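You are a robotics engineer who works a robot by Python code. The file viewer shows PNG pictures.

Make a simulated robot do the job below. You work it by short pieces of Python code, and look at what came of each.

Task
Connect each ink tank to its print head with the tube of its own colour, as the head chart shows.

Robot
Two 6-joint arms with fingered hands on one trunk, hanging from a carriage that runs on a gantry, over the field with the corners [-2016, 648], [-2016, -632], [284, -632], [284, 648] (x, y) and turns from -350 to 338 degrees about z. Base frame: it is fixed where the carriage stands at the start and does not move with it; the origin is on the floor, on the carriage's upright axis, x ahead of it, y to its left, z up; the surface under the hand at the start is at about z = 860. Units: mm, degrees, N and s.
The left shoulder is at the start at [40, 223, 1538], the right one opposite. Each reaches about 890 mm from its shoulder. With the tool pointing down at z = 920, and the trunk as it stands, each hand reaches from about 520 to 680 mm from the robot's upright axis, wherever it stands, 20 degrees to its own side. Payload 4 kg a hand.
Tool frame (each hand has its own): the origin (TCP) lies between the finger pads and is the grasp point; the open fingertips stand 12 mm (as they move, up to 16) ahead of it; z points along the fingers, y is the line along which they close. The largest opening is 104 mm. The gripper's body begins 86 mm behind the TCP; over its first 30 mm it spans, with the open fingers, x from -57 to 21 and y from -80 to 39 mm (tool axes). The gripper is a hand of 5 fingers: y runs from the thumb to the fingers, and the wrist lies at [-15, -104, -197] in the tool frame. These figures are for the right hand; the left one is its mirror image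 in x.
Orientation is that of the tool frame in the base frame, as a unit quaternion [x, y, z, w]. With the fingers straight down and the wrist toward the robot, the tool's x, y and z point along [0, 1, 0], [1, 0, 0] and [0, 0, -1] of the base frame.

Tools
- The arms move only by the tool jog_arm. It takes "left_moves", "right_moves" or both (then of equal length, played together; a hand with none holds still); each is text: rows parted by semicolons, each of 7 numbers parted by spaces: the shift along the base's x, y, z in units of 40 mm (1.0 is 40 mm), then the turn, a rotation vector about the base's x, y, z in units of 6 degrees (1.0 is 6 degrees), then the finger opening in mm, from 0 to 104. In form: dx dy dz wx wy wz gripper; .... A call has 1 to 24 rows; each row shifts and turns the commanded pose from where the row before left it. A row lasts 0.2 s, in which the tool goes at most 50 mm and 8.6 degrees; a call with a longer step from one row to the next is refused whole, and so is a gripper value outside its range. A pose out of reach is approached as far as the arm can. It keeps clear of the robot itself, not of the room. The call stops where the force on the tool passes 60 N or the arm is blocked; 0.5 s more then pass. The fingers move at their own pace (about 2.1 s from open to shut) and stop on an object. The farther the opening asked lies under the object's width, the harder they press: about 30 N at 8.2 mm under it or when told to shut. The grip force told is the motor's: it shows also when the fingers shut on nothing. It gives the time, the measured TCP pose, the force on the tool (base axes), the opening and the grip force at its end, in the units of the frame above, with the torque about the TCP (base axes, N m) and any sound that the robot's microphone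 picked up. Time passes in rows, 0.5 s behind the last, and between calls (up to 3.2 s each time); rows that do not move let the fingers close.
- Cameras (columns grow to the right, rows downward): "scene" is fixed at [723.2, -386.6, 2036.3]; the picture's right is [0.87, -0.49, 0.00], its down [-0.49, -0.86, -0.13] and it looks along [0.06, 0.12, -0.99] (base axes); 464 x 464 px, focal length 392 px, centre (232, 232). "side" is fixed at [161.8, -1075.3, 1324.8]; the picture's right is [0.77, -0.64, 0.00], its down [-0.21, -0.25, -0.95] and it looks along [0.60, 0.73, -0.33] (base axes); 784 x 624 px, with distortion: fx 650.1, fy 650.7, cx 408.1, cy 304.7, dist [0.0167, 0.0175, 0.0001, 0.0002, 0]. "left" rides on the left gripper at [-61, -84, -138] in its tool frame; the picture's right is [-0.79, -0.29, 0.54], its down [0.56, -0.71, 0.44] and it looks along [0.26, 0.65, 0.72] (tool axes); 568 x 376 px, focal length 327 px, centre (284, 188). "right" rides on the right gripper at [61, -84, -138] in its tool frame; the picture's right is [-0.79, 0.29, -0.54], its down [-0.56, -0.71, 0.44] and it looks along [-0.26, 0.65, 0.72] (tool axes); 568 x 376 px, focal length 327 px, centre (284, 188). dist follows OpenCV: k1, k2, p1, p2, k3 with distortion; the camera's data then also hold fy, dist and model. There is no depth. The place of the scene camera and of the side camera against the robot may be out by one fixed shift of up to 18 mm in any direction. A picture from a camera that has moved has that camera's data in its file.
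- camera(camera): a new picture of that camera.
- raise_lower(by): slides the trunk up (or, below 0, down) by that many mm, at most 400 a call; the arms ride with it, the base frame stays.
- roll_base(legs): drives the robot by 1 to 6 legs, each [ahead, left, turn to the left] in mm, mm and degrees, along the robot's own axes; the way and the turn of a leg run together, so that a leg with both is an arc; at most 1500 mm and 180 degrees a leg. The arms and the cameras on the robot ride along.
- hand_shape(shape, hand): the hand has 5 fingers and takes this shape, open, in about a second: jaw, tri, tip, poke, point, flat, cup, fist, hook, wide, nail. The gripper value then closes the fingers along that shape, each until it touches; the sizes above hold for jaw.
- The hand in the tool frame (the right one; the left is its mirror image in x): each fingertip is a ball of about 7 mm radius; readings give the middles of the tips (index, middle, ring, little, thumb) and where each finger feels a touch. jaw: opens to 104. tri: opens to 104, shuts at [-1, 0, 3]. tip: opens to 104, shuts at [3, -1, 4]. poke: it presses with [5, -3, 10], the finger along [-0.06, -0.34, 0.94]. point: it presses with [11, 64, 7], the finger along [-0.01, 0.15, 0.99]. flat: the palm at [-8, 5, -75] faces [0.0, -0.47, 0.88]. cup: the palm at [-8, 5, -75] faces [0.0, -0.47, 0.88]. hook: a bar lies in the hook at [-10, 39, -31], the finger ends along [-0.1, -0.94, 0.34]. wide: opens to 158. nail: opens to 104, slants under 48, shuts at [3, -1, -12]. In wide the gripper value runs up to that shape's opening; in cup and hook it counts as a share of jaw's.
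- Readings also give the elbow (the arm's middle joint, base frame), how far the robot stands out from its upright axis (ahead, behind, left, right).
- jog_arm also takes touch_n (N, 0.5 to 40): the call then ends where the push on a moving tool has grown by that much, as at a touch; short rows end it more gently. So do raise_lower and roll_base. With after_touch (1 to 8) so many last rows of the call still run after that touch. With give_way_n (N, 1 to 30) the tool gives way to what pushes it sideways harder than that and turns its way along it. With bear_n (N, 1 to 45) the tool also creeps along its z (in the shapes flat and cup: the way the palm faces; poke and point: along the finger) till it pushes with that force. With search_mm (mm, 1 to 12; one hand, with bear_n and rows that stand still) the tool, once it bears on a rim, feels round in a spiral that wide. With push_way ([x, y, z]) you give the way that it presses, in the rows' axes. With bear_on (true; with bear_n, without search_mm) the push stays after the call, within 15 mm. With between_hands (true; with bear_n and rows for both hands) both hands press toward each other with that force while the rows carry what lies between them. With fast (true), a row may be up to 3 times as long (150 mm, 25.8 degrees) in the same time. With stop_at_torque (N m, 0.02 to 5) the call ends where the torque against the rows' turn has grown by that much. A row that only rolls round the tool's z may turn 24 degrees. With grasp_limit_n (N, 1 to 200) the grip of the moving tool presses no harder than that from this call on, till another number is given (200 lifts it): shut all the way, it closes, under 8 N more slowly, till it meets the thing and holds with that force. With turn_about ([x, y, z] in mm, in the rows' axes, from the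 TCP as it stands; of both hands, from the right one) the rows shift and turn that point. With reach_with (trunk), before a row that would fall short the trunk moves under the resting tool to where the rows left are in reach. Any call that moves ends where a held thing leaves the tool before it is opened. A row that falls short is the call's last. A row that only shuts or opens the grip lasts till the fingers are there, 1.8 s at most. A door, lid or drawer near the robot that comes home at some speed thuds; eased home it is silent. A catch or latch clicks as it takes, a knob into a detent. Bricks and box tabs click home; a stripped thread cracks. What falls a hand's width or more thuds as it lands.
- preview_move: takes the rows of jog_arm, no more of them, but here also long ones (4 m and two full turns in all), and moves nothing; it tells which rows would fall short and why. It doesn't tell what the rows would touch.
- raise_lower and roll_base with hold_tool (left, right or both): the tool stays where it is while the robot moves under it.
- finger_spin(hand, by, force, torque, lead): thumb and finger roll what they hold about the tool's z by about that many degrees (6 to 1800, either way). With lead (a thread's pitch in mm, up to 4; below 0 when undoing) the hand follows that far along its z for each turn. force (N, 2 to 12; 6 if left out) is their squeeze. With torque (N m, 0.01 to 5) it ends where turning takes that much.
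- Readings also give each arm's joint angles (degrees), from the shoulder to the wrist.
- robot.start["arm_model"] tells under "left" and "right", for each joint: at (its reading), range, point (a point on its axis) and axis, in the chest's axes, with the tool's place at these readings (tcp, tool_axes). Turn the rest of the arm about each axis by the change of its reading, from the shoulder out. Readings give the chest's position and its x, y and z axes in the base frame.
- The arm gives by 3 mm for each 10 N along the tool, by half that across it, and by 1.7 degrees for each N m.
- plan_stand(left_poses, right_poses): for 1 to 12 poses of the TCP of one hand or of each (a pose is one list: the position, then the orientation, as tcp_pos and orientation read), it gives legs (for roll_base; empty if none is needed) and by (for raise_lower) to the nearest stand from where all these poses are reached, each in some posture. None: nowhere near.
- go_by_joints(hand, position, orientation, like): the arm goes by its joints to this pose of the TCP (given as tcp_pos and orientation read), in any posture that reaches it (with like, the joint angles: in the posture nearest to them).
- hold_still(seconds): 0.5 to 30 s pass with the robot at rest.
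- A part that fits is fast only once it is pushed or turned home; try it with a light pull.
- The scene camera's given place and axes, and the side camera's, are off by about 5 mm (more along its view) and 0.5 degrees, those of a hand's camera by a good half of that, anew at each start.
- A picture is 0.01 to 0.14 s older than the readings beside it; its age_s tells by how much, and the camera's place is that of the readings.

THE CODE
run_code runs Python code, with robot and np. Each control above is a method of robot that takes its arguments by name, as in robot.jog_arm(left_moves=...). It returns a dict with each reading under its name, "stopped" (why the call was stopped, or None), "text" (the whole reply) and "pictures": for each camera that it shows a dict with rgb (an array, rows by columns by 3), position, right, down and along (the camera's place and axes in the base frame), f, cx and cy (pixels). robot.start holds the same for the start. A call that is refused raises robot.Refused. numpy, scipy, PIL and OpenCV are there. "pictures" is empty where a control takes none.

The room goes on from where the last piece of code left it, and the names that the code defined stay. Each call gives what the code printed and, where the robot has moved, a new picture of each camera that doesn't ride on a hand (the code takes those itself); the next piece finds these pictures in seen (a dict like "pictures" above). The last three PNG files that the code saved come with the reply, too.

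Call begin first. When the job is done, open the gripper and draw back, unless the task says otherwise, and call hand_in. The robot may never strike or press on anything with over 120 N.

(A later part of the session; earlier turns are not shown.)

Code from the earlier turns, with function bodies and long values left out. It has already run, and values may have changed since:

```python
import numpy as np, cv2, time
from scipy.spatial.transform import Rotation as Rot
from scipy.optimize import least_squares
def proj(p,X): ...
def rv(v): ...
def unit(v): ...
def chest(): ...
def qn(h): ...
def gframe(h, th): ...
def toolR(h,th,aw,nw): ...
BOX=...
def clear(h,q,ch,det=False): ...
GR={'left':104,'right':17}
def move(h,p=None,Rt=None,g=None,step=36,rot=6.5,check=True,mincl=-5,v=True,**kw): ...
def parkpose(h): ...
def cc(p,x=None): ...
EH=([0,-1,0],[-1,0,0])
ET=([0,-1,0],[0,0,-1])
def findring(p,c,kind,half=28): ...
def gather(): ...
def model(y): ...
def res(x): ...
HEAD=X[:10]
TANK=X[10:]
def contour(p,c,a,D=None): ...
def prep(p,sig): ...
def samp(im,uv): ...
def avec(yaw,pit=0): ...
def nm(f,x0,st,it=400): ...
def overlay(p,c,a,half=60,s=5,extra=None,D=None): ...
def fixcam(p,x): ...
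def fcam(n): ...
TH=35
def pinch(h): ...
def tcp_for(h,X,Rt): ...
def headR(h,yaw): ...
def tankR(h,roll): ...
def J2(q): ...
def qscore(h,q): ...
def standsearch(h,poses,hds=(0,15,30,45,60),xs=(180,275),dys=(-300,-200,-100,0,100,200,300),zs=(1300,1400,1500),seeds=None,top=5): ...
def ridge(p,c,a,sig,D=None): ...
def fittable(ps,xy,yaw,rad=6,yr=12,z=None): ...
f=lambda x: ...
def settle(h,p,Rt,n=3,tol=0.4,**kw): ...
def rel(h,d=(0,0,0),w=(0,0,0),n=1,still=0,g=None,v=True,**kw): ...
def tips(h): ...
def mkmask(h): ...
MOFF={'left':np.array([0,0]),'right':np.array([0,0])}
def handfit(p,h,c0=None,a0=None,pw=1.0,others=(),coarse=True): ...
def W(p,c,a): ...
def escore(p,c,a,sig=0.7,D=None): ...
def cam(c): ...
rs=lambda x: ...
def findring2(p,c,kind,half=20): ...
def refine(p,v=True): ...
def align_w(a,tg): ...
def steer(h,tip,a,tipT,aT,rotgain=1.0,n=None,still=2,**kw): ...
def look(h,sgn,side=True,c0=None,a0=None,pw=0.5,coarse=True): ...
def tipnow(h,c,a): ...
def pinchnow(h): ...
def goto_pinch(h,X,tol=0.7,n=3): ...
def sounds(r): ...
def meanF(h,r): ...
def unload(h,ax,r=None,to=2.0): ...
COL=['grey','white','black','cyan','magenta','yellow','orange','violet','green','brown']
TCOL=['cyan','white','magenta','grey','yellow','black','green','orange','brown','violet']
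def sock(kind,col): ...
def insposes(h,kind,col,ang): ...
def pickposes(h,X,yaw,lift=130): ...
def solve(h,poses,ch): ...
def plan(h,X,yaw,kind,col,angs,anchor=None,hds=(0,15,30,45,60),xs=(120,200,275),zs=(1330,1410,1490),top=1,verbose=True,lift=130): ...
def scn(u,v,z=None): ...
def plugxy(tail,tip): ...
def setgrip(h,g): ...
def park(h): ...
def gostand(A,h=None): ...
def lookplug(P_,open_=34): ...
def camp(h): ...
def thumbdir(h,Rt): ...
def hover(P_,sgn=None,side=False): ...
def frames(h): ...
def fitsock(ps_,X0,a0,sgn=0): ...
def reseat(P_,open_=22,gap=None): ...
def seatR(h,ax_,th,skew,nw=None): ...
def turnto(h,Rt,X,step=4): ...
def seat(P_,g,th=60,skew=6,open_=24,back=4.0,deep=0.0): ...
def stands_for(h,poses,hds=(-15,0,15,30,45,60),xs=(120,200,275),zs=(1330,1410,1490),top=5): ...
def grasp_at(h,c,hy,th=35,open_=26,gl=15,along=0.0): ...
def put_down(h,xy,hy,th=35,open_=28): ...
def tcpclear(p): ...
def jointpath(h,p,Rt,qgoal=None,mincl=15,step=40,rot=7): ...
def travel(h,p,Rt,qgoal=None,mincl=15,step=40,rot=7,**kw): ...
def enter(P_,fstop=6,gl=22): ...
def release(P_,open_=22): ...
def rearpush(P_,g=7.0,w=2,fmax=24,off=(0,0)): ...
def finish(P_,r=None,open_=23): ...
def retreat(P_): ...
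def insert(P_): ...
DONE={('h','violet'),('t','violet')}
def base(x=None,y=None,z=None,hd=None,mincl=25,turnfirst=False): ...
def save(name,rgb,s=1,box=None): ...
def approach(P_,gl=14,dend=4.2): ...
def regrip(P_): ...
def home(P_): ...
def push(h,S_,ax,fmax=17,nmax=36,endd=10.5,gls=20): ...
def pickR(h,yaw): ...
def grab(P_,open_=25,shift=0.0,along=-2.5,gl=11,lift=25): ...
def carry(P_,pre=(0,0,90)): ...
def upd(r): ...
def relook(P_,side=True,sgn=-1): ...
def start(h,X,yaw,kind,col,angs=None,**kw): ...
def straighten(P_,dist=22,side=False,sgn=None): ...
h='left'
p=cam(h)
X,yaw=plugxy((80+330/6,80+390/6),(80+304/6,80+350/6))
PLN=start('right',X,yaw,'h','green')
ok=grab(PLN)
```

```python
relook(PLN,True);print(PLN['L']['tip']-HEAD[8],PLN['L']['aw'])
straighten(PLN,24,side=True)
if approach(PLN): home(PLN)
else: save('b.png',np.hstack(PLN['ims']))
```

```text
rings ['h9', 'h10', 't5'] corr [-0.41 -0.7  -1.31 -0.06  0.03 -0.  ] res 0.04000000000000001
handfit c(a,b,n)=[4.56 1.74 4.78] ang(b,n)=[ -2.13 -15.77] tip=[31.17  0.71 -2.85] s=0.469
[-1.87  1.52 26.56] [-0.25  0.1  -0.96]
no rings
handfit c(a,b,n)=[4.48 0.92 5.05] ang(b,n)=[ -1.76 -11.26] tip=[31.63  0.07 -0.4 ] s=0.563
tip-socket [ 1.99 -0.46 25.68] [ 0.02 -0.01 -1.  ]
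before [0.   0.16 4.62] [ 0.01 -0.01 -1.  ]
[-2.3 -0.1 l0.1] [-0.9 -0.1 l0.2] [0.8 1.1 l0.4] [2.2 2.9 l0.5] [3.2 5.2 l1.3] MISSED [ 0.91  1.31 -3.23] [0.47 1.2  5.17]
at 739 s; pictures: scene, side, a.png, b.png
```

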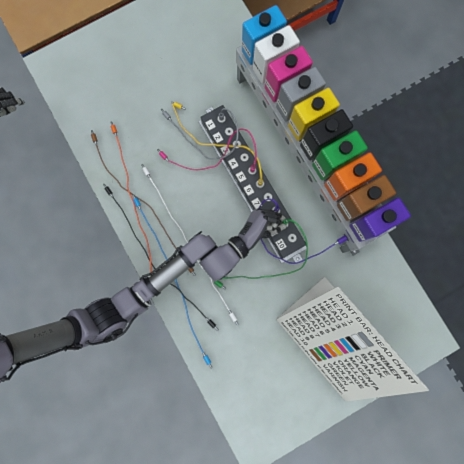

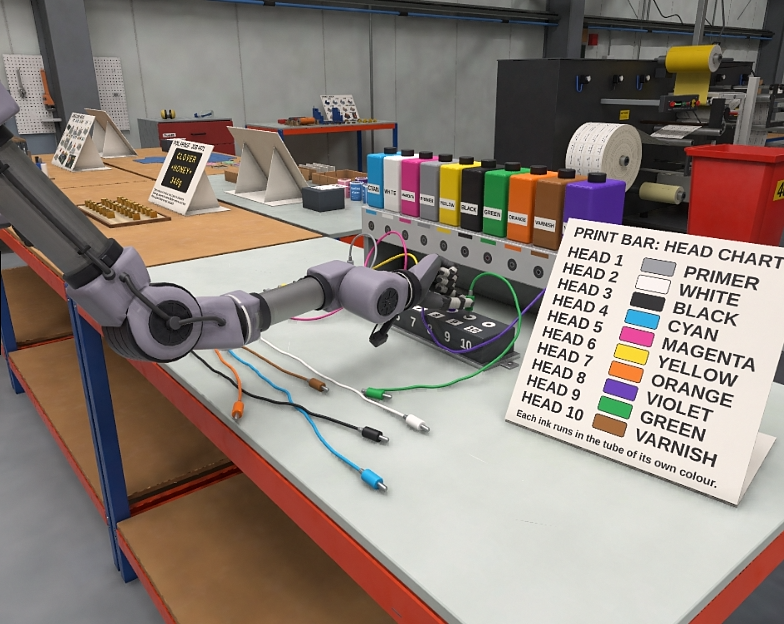

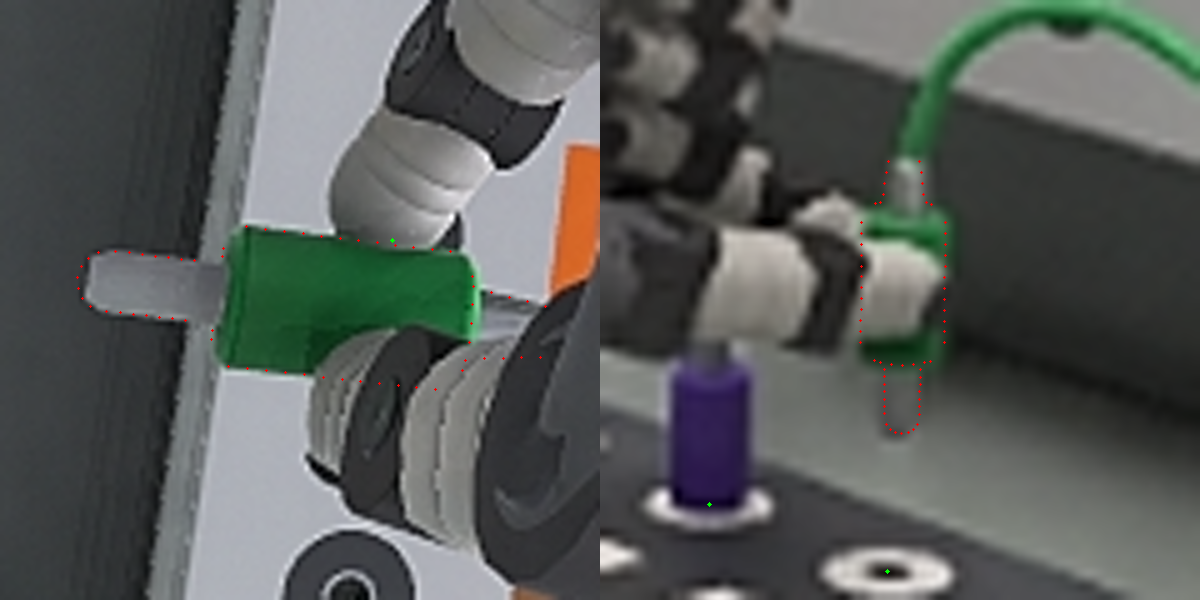

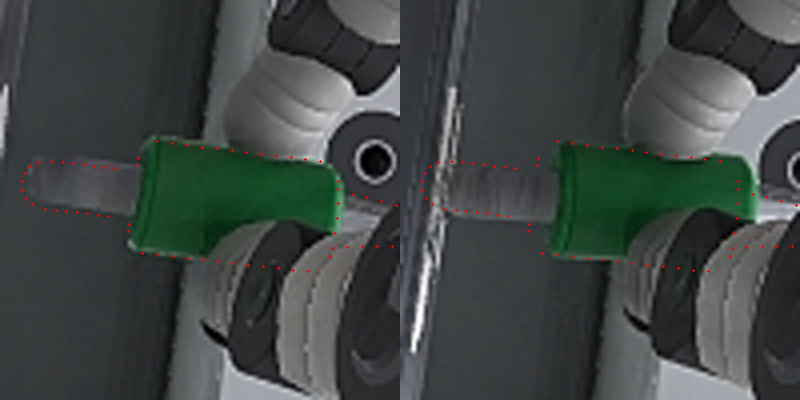

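```python
_g=np.arange(-15,15.1,1.0);_A,_B=np.meshgrid(_g,_g);_m=np.hypot(_A,_B)<15;_A,_B=_A[_m],_B[_m];_r=np.hypot(_A,_B)
_T={'h':np.clip((11.8-_r)/1.2+.5,0,1)-np.clip((4.2-_r)/1.2+.5,0,1),'t':1-np.clip((11.8-_r)/1.2+.5,0,1)}
for k in _T: _T[k]=(_T[k]-_T[k].mean());_T[k]/=np.linalg.norm(_T[k])
def ringimg(p,c,kind,R_=6):
    e1,e2=EH if kind=='h' else ET
    if 'gray' not in p: p['gray']=p['rgb'].astype(np.float32).mean(2)
    uv=(proj(p,c+_A[:,None]*np.array(e1)+_B[:,None]*np.array(e2))-0.5).astype(np.float32)
    def ncc(offs):
        offs=np.atleast_2d(offs).astype(np.float32);I=cv2.remap(p['gray'],uv[None,:,0]+offs[:,0:1],uv[None,:,1]+offs[:,1:2],cv2.INTER_LINEAR)
        I=I-I.mean(1,keepdims=True);return I@_T[kind]/(np.linalg.norm(I,axis=1)+1e-6)
    g=np.arange(-R_,R_+.1,1.0);o=np.array([(a,b) for a in g for b in g]);s=ncc(o);b=o[s.argmax()]
    if s.max()<0.6 or np.abs(b).max()>=R_: return None,0
    for st in(0.25,0.06):
        g=np.arange(-3,4)*st;o=b+np.array([(a,c_) for a in g for c_ in g]);s=ncc(o);b=o[s.argmax()]
    return proj(p,c)+b,s.max()
def refine(p,v=True):
    ob=[]
    for kind,Pts in(('h',HEAD),('t',TANK)):
        uv=proj(p,Pts);ok=((Pts-p['position'])@p['along']>50)&(uv[:,0]>10)&(uv[:,0]<558)&(uv[:,1]>10)&(uv[:,1]<366)
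        for i in np.where(ok)[0]:
            if (kind,(COL if kind=='h' else TCOL)[i]) in DONE: continue
            u,s=ringimg(p,Pts[i],kind,7)
            if s>(0.8 if kind=='h' else 0.86): ob.append((Pts[i],u,kind+str(i+1)))
    def app(x):
        q=dict(p);Rr=rv(x[3:]);q['position']=p['tp']+Rr@(p['position']-p['tp'])+x[:3];q['tp']=p['tp']+x[:3];q['tR']=Rr@p['tR']
        for n in('right','down','along'): q[n]=Rr@p[n]
        return q
    x0=LASTC.get(p['h'],np.zeros(6))
    if not ob:
        if v: print('no rings')
        return app(x0)
    rs=lambda x:np.r_[np.concatenate([proj(app(x),X_)-u for X_,u,_ in ob])/0.2,(x-x0*0.6)/[1,1,1,.12,.12,.12]]
    s_=least_squares(rs,np.zeros(6),loss='soft_l1',f_scale=2);LASTC[p['h']]=s_.x
    if v: print('rings',[o[2] for o in ob],'corr',s_.x,'res',np.abs(rs(s_.x)[:-6]).max().round(1)*.2)
    return app(s_.x)
LASTC={}
h='right';rel(h,[0,0,22],n=4,still=2,grasp_limit_n=14)
L_=look(h,-1,side=True,c0=PLN['c'],a0=PLN['a'],pw=0.3);PLN['L']=L_;PLN['c'],PLN['a']=L_['c'],L_['a'];print(L_['tip']-HEAD[8],L_['aw'],clear(h,qn(h),chest(),True))
save('a.png',L_['im']);save('b.png',L_['p']['rgb'],2)
```

```text
right p [ 923.4 -319.2  967.8] F [0.24, -0.42, 0.2] w 8.4 gf 6.2 q [ 23.  15.  71.  15. -13. -65.] | stop: None ['right_touch: [[4.9, 6.3, 6.0], -, -, -, [1.2, -6.8, 4.5]]']
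rings ['h9', 'h10', 't5', 't9'] corr [-0.61 -0.55 -0.31 -0.11  0.02  0.  ] res 0.06
handfit c(a,b,n)=[ 4.05 -0.58  2.23] ang(b,n)=[ -0.32 -25.83] tip=[ 28.78  -0.74 -10.26] s=0.466
[-10.6    5.26  17.29] [-0.22  0.15 -0.96] {'table': (57, 18), 'bar': (40, 19), 'rack': (121, 17), 'tanks': (133, 17), 'cam': (677, 1), 'bench2': (835, 15), 'chart': (163, 10)}
at 740 s; pictures: scene, side, a.png, b.png
```

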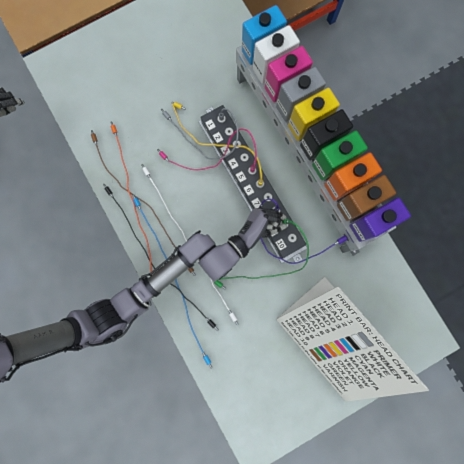

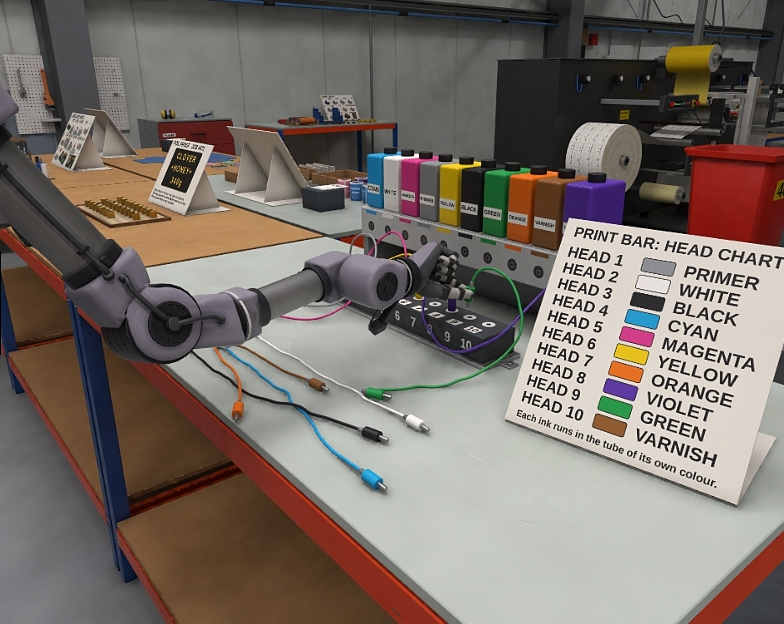

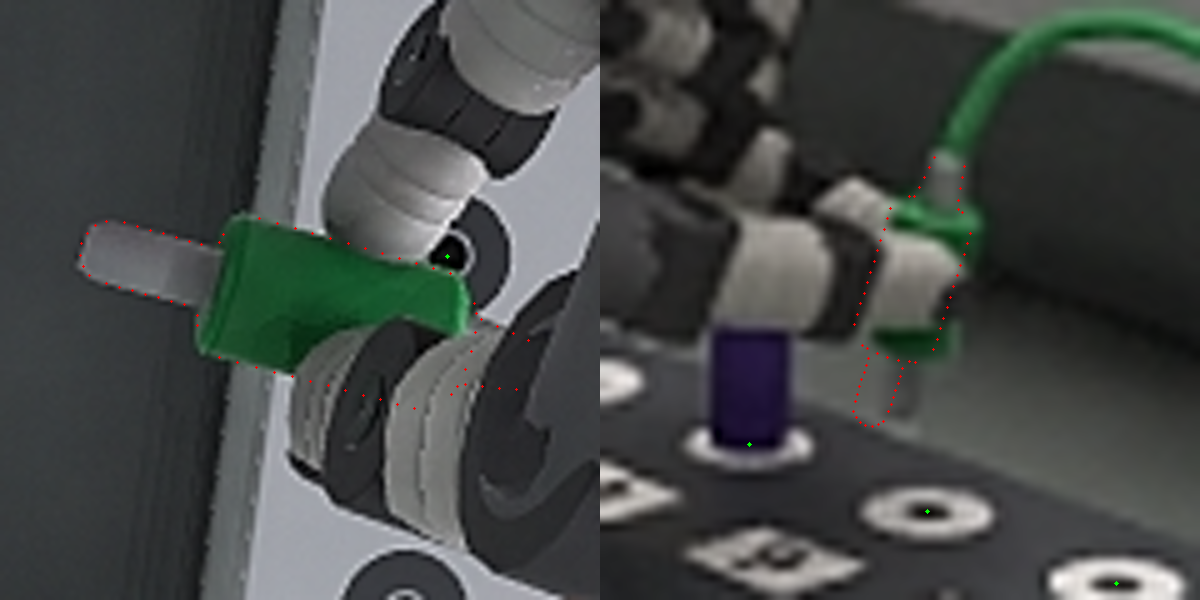

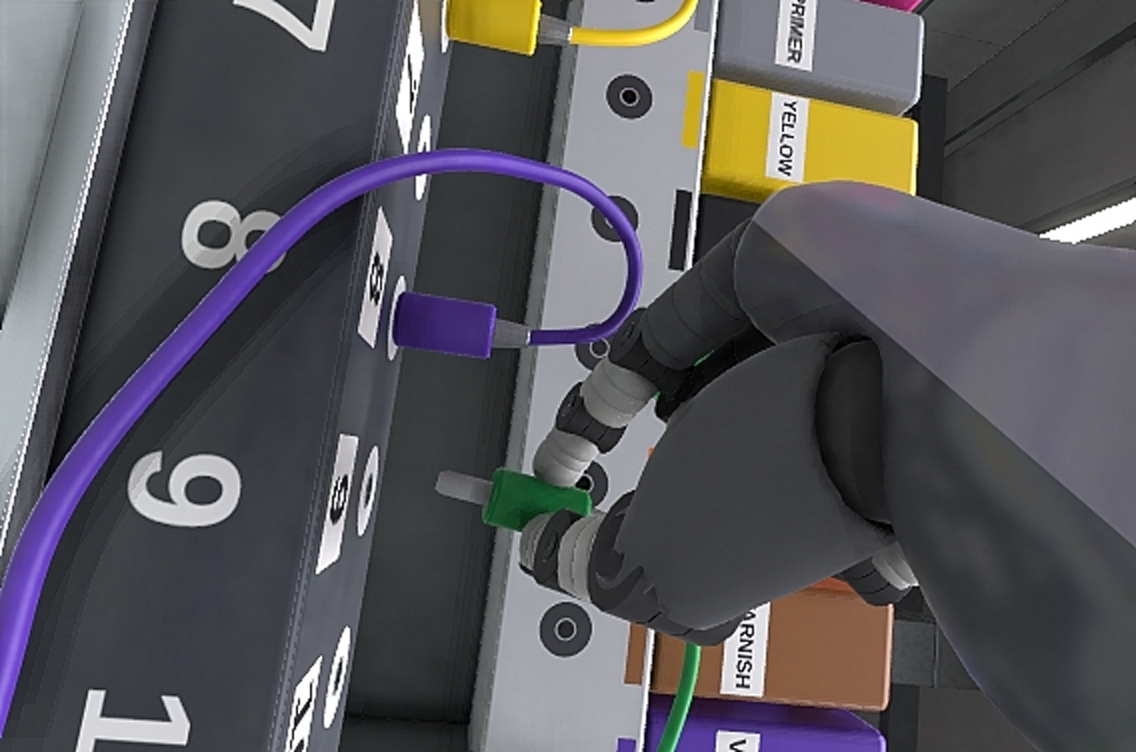

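```python
def look(h,sgn,side=True,c0=None,a0=None,pw=0.5,coarse=True,ssgn=0):
    p=refine(cc(cam(h)));p['sgn']=sgn;oth=[]
    if side: ps=fcam('side');ps.update(sgn=ssgn,k=30);oth=[ps]
    c,a=handfit(p,h,c0,a0,pw=pw,others=oth,coarse=coarse);cw,aw=W(p,c,a)
    im=[overlay(p,cw,aw,60,5,extra=np.r_[HEAD,TANK])]+[overlay(o,cw,aw,30,10,extra=np.r_[HEAD,TANK]) for o in oth]
    return dict(c=c,a=a,cw=cw,aw=aw,tip=cw+aw*27.7,p=p,im=np.hstack(im))
def handfit(p,h,c0=None,a0=None,pw=1.0,others=(),coarse=True):
    a_,n_=gframe(h,TH);b_=np.cross(n_,a_);B=np.c_[a_,b_,n_]
    c0=pinch(h)+n_*2 if c0 is None else c0;a0=a_ if a0 is None else a0
    p['mask']=mkmask(h)
    def pos(x): return c0+B@x[:3],unit(a0+np.radians(x[3])*b_+np.radians(x[4])*n_)
    def f(x,sig=0.7):
        c,a=pos(x);cw,aw=p['tp']+p['tR']@c,p['tR']@a
        return -escore(p,cw,aw,sig)-sum(escore(o,cw,aw,sig) for o in others)+pw*0.002*((x[2]/2)**2+(x[4]/5)**2)
    C=[np.array([i,j,0,k,0.]) for i in np.arange(-6,6.1,1.5) for j in np.arange(-4,4.1,0.8) for k in np.arange(-15,15.1,3)] if coarse else [np.zeros(5)]
    sc_=[f(x,1.2) for x in C];best=None
    for i in np.argsort(sc_)[:4]:
        r=nm(f,C[i],[.7,.7,1.5,2,4],600);r=nm(f,r.x,[.3,.3,1,1,3],600)
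        if best is None or r.fun<best.fun: best=r
    if others:  # search along the own camera's lines of sight
        c,a=pos(best.x);o=p['tR'].T@(p['position']-p['tp']);tl,tp_=c-a*13,c+a*25;cands=[]
        for d1 in np.arange(-5,5.1,1):
            for d2 in np.arange(-12,12.1,1):
                A=tl+unit(tl-o)*d1;T=tp_+unit(tp_-o)*d2;an=unit(T-A);cn=(A+an*13+T-an*25)/2
                k=(a0@np.cross(b_,n_))/(an@np.cross(b_,n_));v=an*k-a0
                x=np.r_[B.T@(cn-c0),np.degrees(v@b_),np.degrees(v@n_)];cands.append((f(x),x))
        cands.sort(key=lambda t:t[0])
        for _,x in cands[:4]:
            r=nm(f,x,[.3,.3,.6,1,2],500)
            if r.fun<best.fun: best=r
    c,a=pos(best.x)
    d=B.T@(c-pinch(h));print(f'handfit c(a,b,n)={d} ang(b,n)={np.degrees(B.T@a)[1:]} tip={B.T@(c+a*27.7-pinch(h))} s={-best.fun:.3f}')
    return c,a
rel(h,[5,-3,12],n=3,still=3,grasp_limit_n=24)
L_=look(h,0,side=True,c0=PLN['c'],a0=PLN['a'],pw=0.1);PLN['L']=L_;PLN['c'],PLN['a']=L_['c'],L_['a'];print(L_['tip']-HEAD[8],L_['aw'])
save('a.png',L_['im'])
```

```text
right p [ 928.6 -324.2  979.7] F [0.12, -0.48, 0.46] w 0.0 gf 9.1 q [ 24.  15.  72.  16. -14. -65.] | stop: stopped in row 6 (right hand): the held thing left the tool; the commanded pose is now the measured one ['stopped in row 6 (right hand): the held thing left the tool; the commanded pose is now the measured one']
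rings ['h9', 'h10', 't5', 't9'] corr [-1.24 -0.74 -0.26  0.    0.04 -0.07] res 0.32000000000000006
handfit c(a,b,n)=[6.04 4.27 1.23] ang(b,n)=[ -4.45 -23.04] tip=[31.31  2.12 -9.91] s=0.296
[-2.5   3.26 27.3 ] [-0.21  0.06 -0.98]
at 742 s; pictures: scene, side, a.png
```

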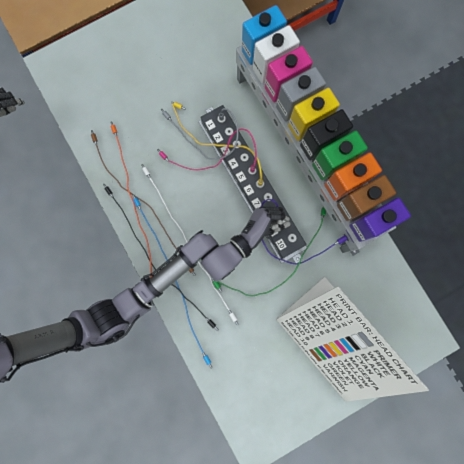

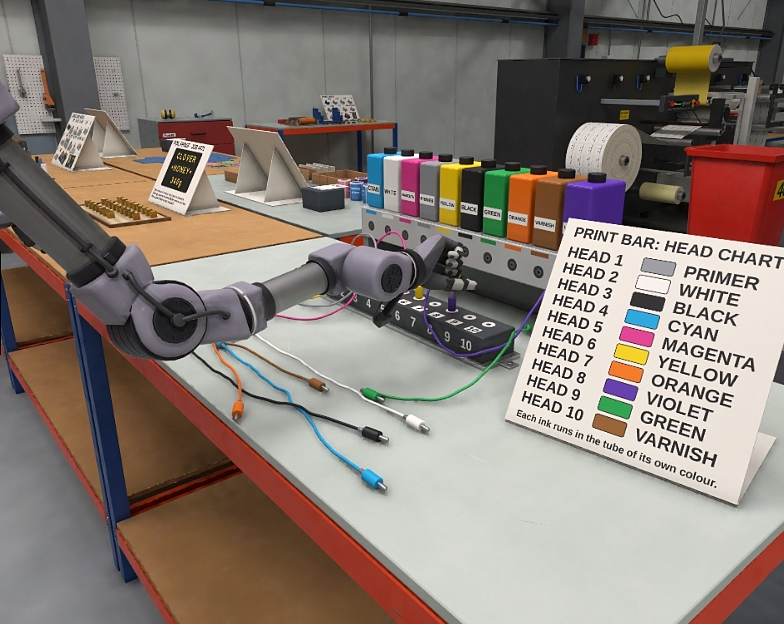

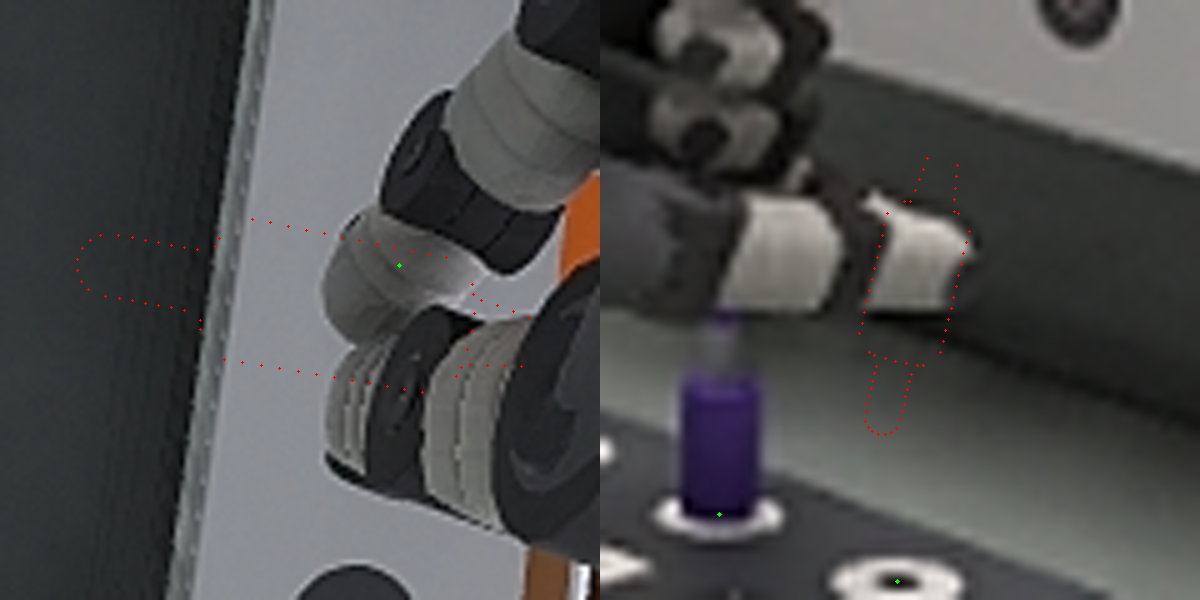

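```python
h='right';GR[h]=26;rel(h,[-50,0,60],n=4,v=False)
Rt=toolR(h,25,avec(80),[0,0,-1]);travel(h,tcp_for(h,[880,-330,1080],Rt),Rt)
p=cc(cam(h));save('a.png',p['rgb'],2.5)
save('b.png',fcam('scene')['rgb'],6,(190,170,380,330))
r=upd(robot.hand_shape(shape='nail',hand=h));ims=[]
for g in(40,26,18,12,6):
    GR[h]=g;r=rel(h,v=False,still=1);print(g,r[h+'_grip_width'],r[h+'_fingertips'][0],r[h+'_fingertips'][4],r[h+'_fingertips'][1:4]);ims.append(cam(h)['rgb'][150:330,220:400])
save('c.png',np.hstack(ims),2)
```

```text
right p [ 882.  -335.2 1080.5] F [0.3, 0.5, 0.4] w 22.9 gf 0.2 q [ 40.  25.  82.  19. -81.  42.] | stop: None []
40 39.2 [8.2, 26.5, -12.6] [0.7, -28.4, -12.8] [[-9.7, -4.4, -47.0], [-26.4, -7.0, -55.2], [-42.0, -10.6, -61.6]]
26 25.3 [7.5, 19.2, -12.0] [1.6, -21.7, -13.1] [[-9.7, -4.4, -47.0], [-25.8, -6.9, -56.3], [-42.2, -10.0, -61.7]]
18 16.4 [7.3, 15.7, -11.2] [1.1, -16.9, -12.0] [[-9.7, -4.4, -47.0], [-25.8, -6.9, -55.1], [-42.2, -10.0, -61.7]]
12 9.9 [6.7, 12.0, -11.8] [0.1, -13.2, -12.5] [[-9.7, -4.4, -47.0], [-25.8, -6.9, -55.1], [-42.2, -10.0, -61.7]]
6 6.1 [7.3, 8.8, -12.2] [1.1, -11.3, -13.7] [[-9.7, -4.4, -47.0], [-25.8, -6.9, -55.1], [-42.2, -10.0, -61.7]]
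at 754 s; pictures: scene, side, a.png, b.png, c.png
```

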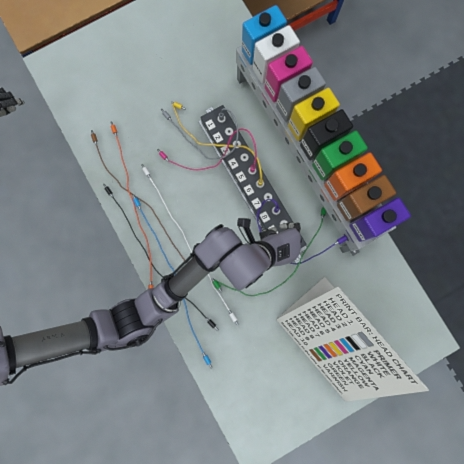

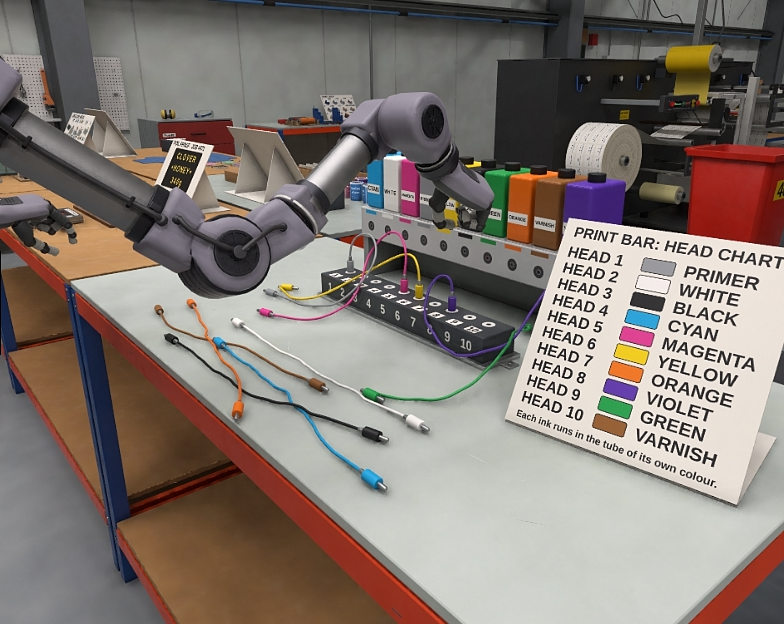

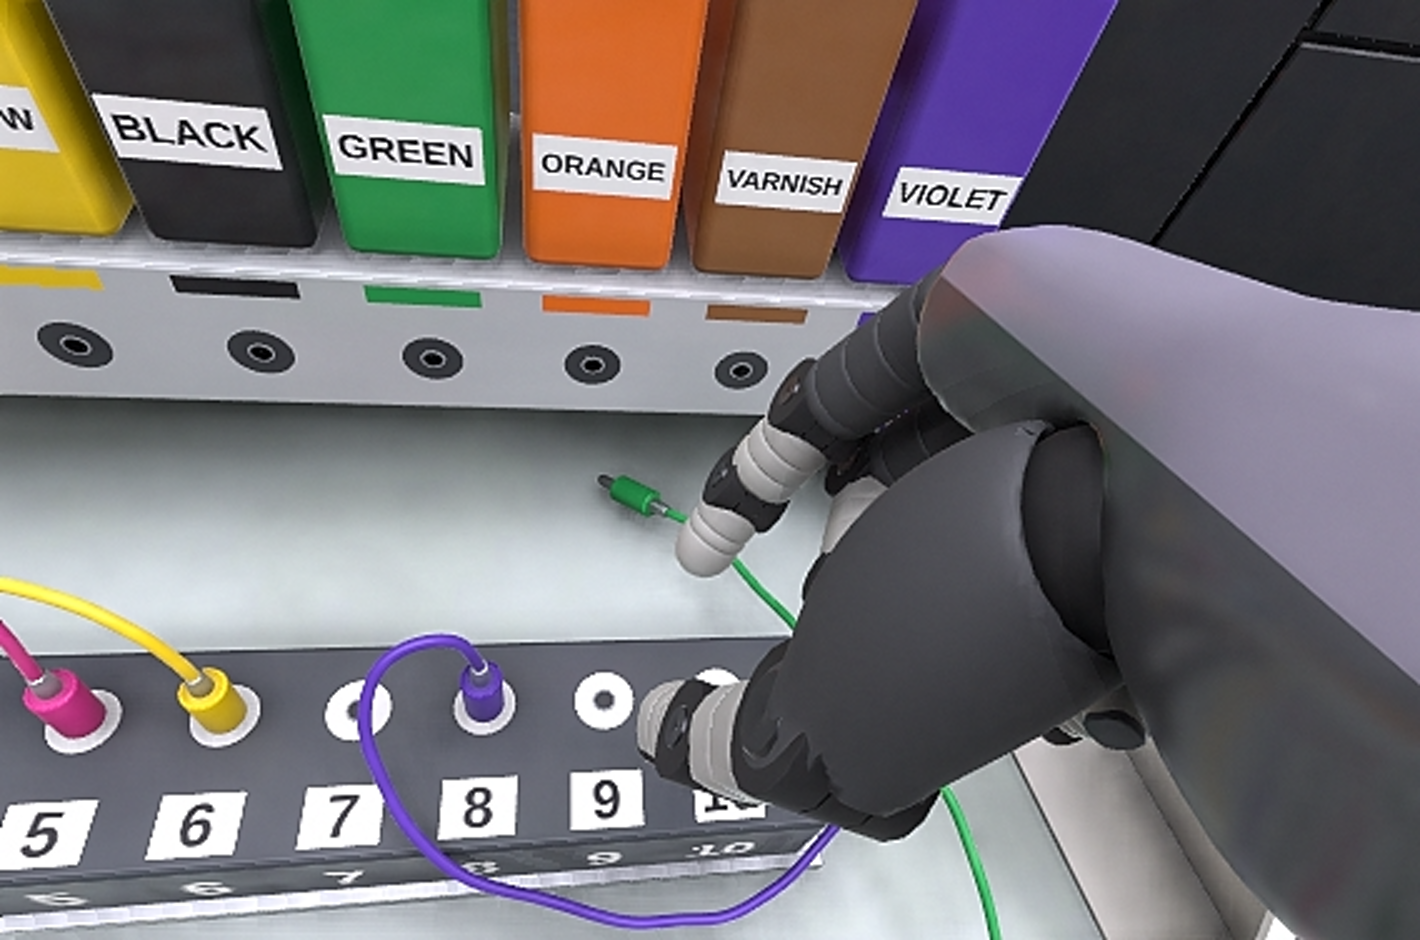

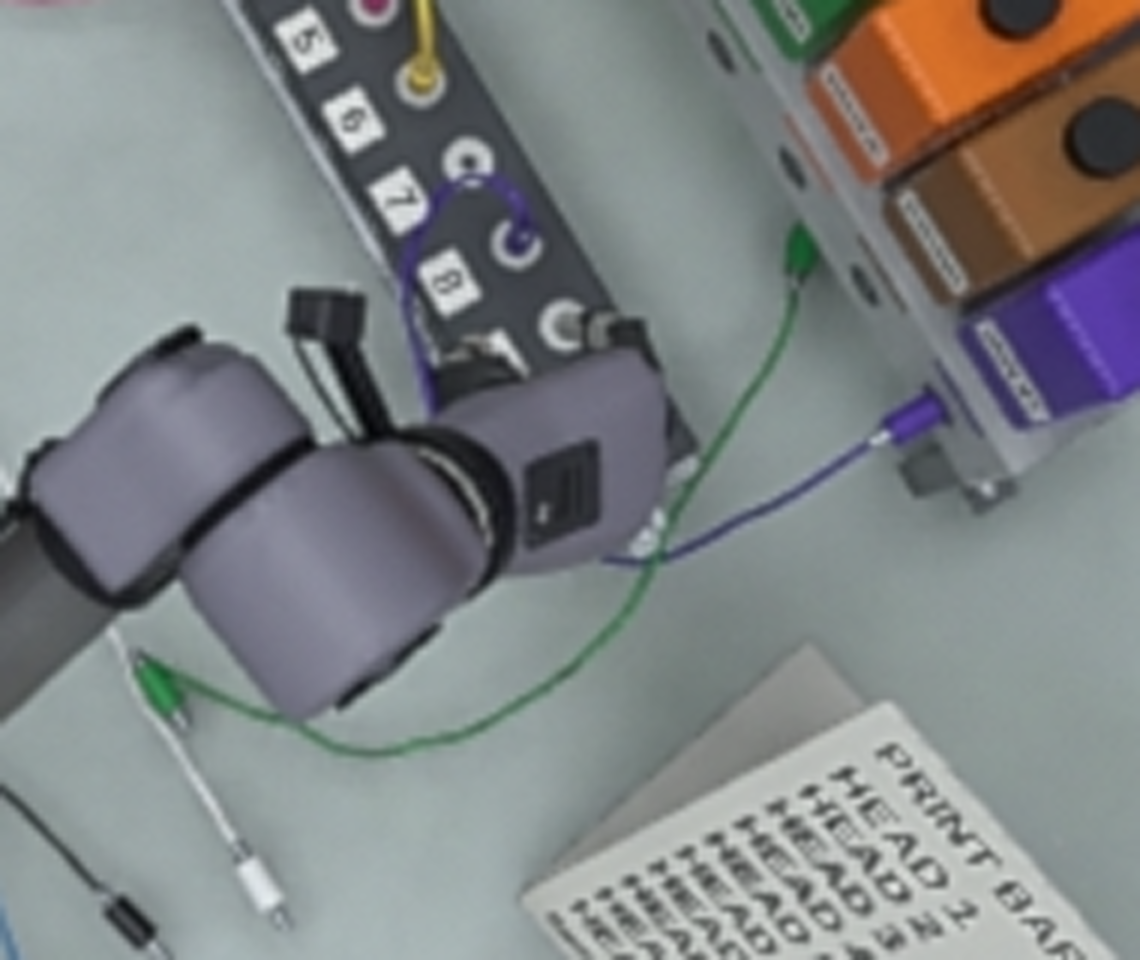

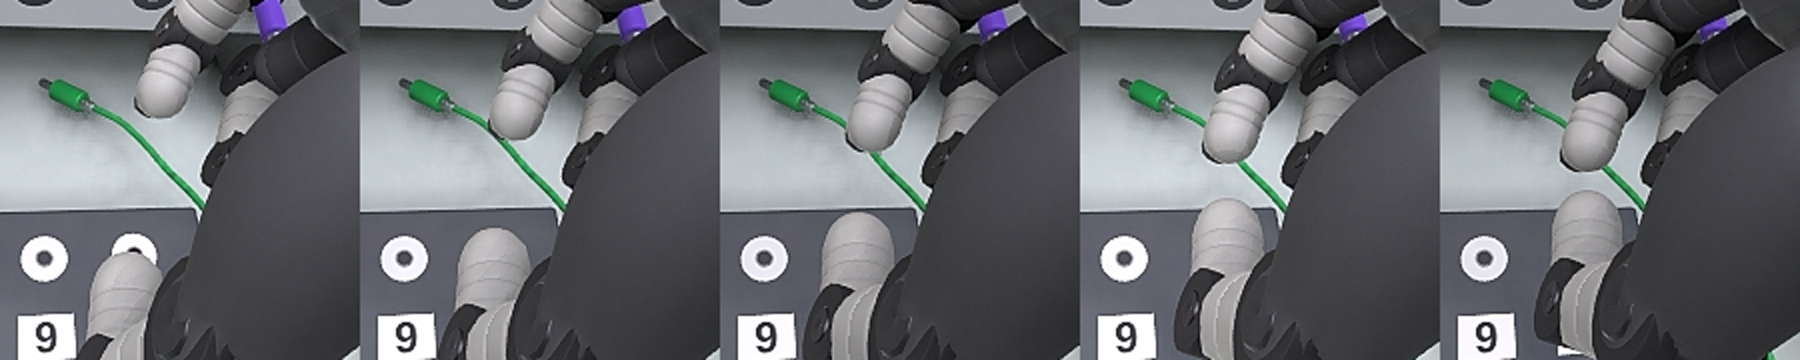

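```python
GR[h]=26;rel(h,v=False);upd(robot.hand_shape(shape='tip',hand=h));GR[h]=18;rel(h,still=1,v=False)
def pR(h,yaw,th,roll):
    Rt=toolR(h,th,avec(yaw),[0,0,-1]);td=thumbdir(h,Rt)
    return toolR(h,th,avec(yaw),np.array([0,0,-1.])+td*np.tan(np.radians(roll)))
Rt=pR(h,90,35,1.5);travel(h,tcp_for(h,[770,-190,990],Rt),Rt)
for th,roll in((35,1.5),(45,1.5),(45,-2),(52,0)):
    Rt=pR(h,90,th,roll);move(h,tcp_for(h,[770,-190,885],Rt),Rt,v=False,mincl=-25)
    P0,p=camp(h);rel(h,[0,0,874-P0[2]],n=3,still=2,v=False);out=[]
    for i in range(16):
        r=rel(h,(0,0,-0.8),still=3,v=False);P0,p=camp(h);F=meanF(h,r)[2]
        if F>0.7: out.append((round(P0[2],1),F,[i for i,t in enumerate(r.get(h+'_touch') or []) if t]))
        if F>5: break
    print(th,roll,out,tips(h)[:,2],r.get(h+'_touch'))
    rel(h,(0,0,18),n=2,v=False)
rel(h,(0,0,80),n=3)
```

```text
right p [ 769.  -195.   988.8] F [0.0, -0.5, -0.1] w 17.8 gf 0.0 q [ 18.  13. 104.  20. -79.  46.] | stop: None []
35 1.5 [(np.float64(869.9), np.float64(0.76), [4]), (np.float64(869.7), np.float64(2.53), [4]), (np.float64(869.4), np.float64(3.94), [4]), (np.float64(869.4), np.float64(4.13), [4]), (np.float64(869.8), np.float64(5.02), [4])] [870.03 904.56 902.46 900.11 867.79] [None, None, None, None, [-6.3, -18.7, 12.0]]
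45 1.5 [(np.float64(869.4), np.float64(1.11), [3, 4]), (np.float64(869.4), np.float64(2.27), [3, 4]), (np.float64(869.0), np.float64(3.65), [0, 3, 4]), (np.float64(869.6), np.float64(4.68), [0, 3, 4]), (np.float64(868.8), np.float64(6.27), [0, 3, 4])] [869.07 896.95 892.18 886.9  870.46] [[3.5, 17.1, 11.7], None, None, [-52.1, 17.2, -39.4], [-5.6, -18.5, 11.1]]
45 -2 [(np.float64(870.2), np.float64(1.81), [4]), (np.float64(869.9), np.float64(2.3), [4]), (np.float64(870.8), np.float64(5.58), [4])] [871.46 898.08 892.8  887.11 869.85] [None, None, None, None, [-4.5, -20.2, 12.2]]
52 0 [(np.float64(877.6), np.float64(6.79), [3])] [877.47 899.87 893.17 885.96 877.82] [None, None, None, [-52.6, 17.7, -41.1], None]
right p [ 772.1 -195.3  970.6] F [-0.3, 0.7, -0.7] w 19.6 gf 0.0 q [ 13.  21. 101.  40. -62.  51.] | stop: None []
at 798 s; pictures: scene, side
```

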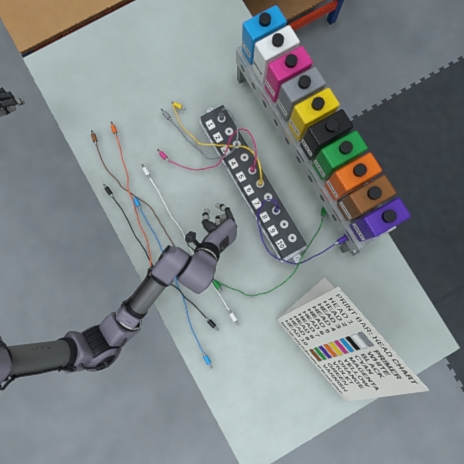

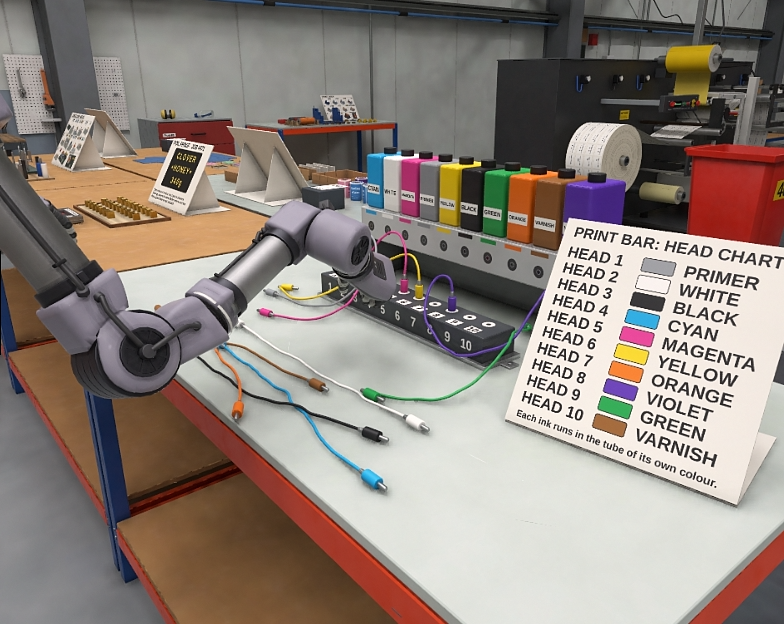

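```python
ROLL=2.0
def grab(P_,open_=24,shift=0.0,along=-2.5,gl=15,lift=25):
    h=P_['h'];c,y=P_['X'],P_['yaw'];Rt=pickR(h,y);td=thumbdir(h,Rt)
    G=c+avec(y)*along+td*(0.5+shift);G[2]=869.3;GR[h]=open_
    P0,p=camp(h);w=np.degrees(Rot.from_matrix(Rt@p['tR'].T).as_rotvec())
    d=tcp_for(h,G+[0,0,20],Rt)-p['tp'];rel(h,d,w,n=max(4,int(np.linalg.norm(w)/4)),still=3,v=False)
    P0,p=camp(h);rel(h,G+[0,0,8]-P0,n=3,still=2,v=False)
    P0,p=camp(h)
    c2,y2,s2=fittable([p],c,y,rad=2,yr=3)
    if s2>0.3 and np.linalg.norm(c2-c)<3.5: G[:2]+=(c2-c)[:2]*0.7
    d=G-P0
    rel(h,[d[0],d[1],d[2]+3.5],n=2,still=2,v=False)
    for i in range(14):
        r=rel(h,(0,0,-0.7),still=3,v=False)
        if meanF(h,r)[2]>1.6: break
    P0,p=camp(h);print('touch at',P0-G,meanF(h,r),r.get(h+'_touch'))
    GR[h]=0;rel(h,grasp_limit_n=gl,v=False);r=rel(h,still=2)
    r=rel(h,(0,0,lift),n=4,still=3);print(r[h+'_fingertips'][0],r[h+'_fingertips'][4],sounds(r));P_['gl']=gl
    p2=cc(cam(h));p2['sgn']=0;c_,a_=handfit(p2,h,c0=pinch(h)+gframe(h,TH)[1]*3.0,pw=3);P_['c'],P_['a']=c_,a_
    save('c.png',np.hstack([overlay(p,c,avec(y),70,4),overlay(p2,*W(p2,c_,a_),56,5)]))
    a0,n0=gframe(h,TH);ang=np.degrees(np.arccos(a_@a0));tc=r.get(h+'_touch')
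    return bool(tc and tc[0] and tc[4]) and ang<11
X,yaw=plugxy((190+259/6,170+885/6),(190+283/6,170+922/6));print(X,yaw)
PLN=start('left',X,yaw,'h','white')
```

```text
[ 671.92 -483.2   867.3 ] -86.23465869728027
58.7 left A [ 120. -600. 1330.  -15.] yB -225 ang -30 [ -3.   7. 109.  11. -63.  47.] [ 28.  13.  65.  17. -22. -63.] {'ok': True, 'm': 20, 'cl': 115, 'sm': 72, 'j2': 8, 'q': array([ 13.,  16., 101.,   8., -42., -49.])} {'table': (58, 18), 'bar': (17, 19), 'rack': (106, 17), 'tanks': (122, 16), 'cam': (945, 0), 'bench2': (486, 11), 'chart': (457, 15)}
right p [ 590.8 -261.6 1002.9] F [0.2, -0.5, -0.5] w 19.6 gf 0.1 q [-31.  18. 138.   0. -34.   0.] | stop: None []
stand [ 129.6 -600.8 1329.7  -14.6]
left p [ 671.  -443.1  996.3] F [0.8, -0.4, 0.2] w 30.8 gf 0.0 q [  0.  20. 127.  21. -81.  59.] | stop: None []
plug [ 672.76 -481.53  867.3 ] -88.4 0.58
at 810 s; pictures: scene, side, a.png
```

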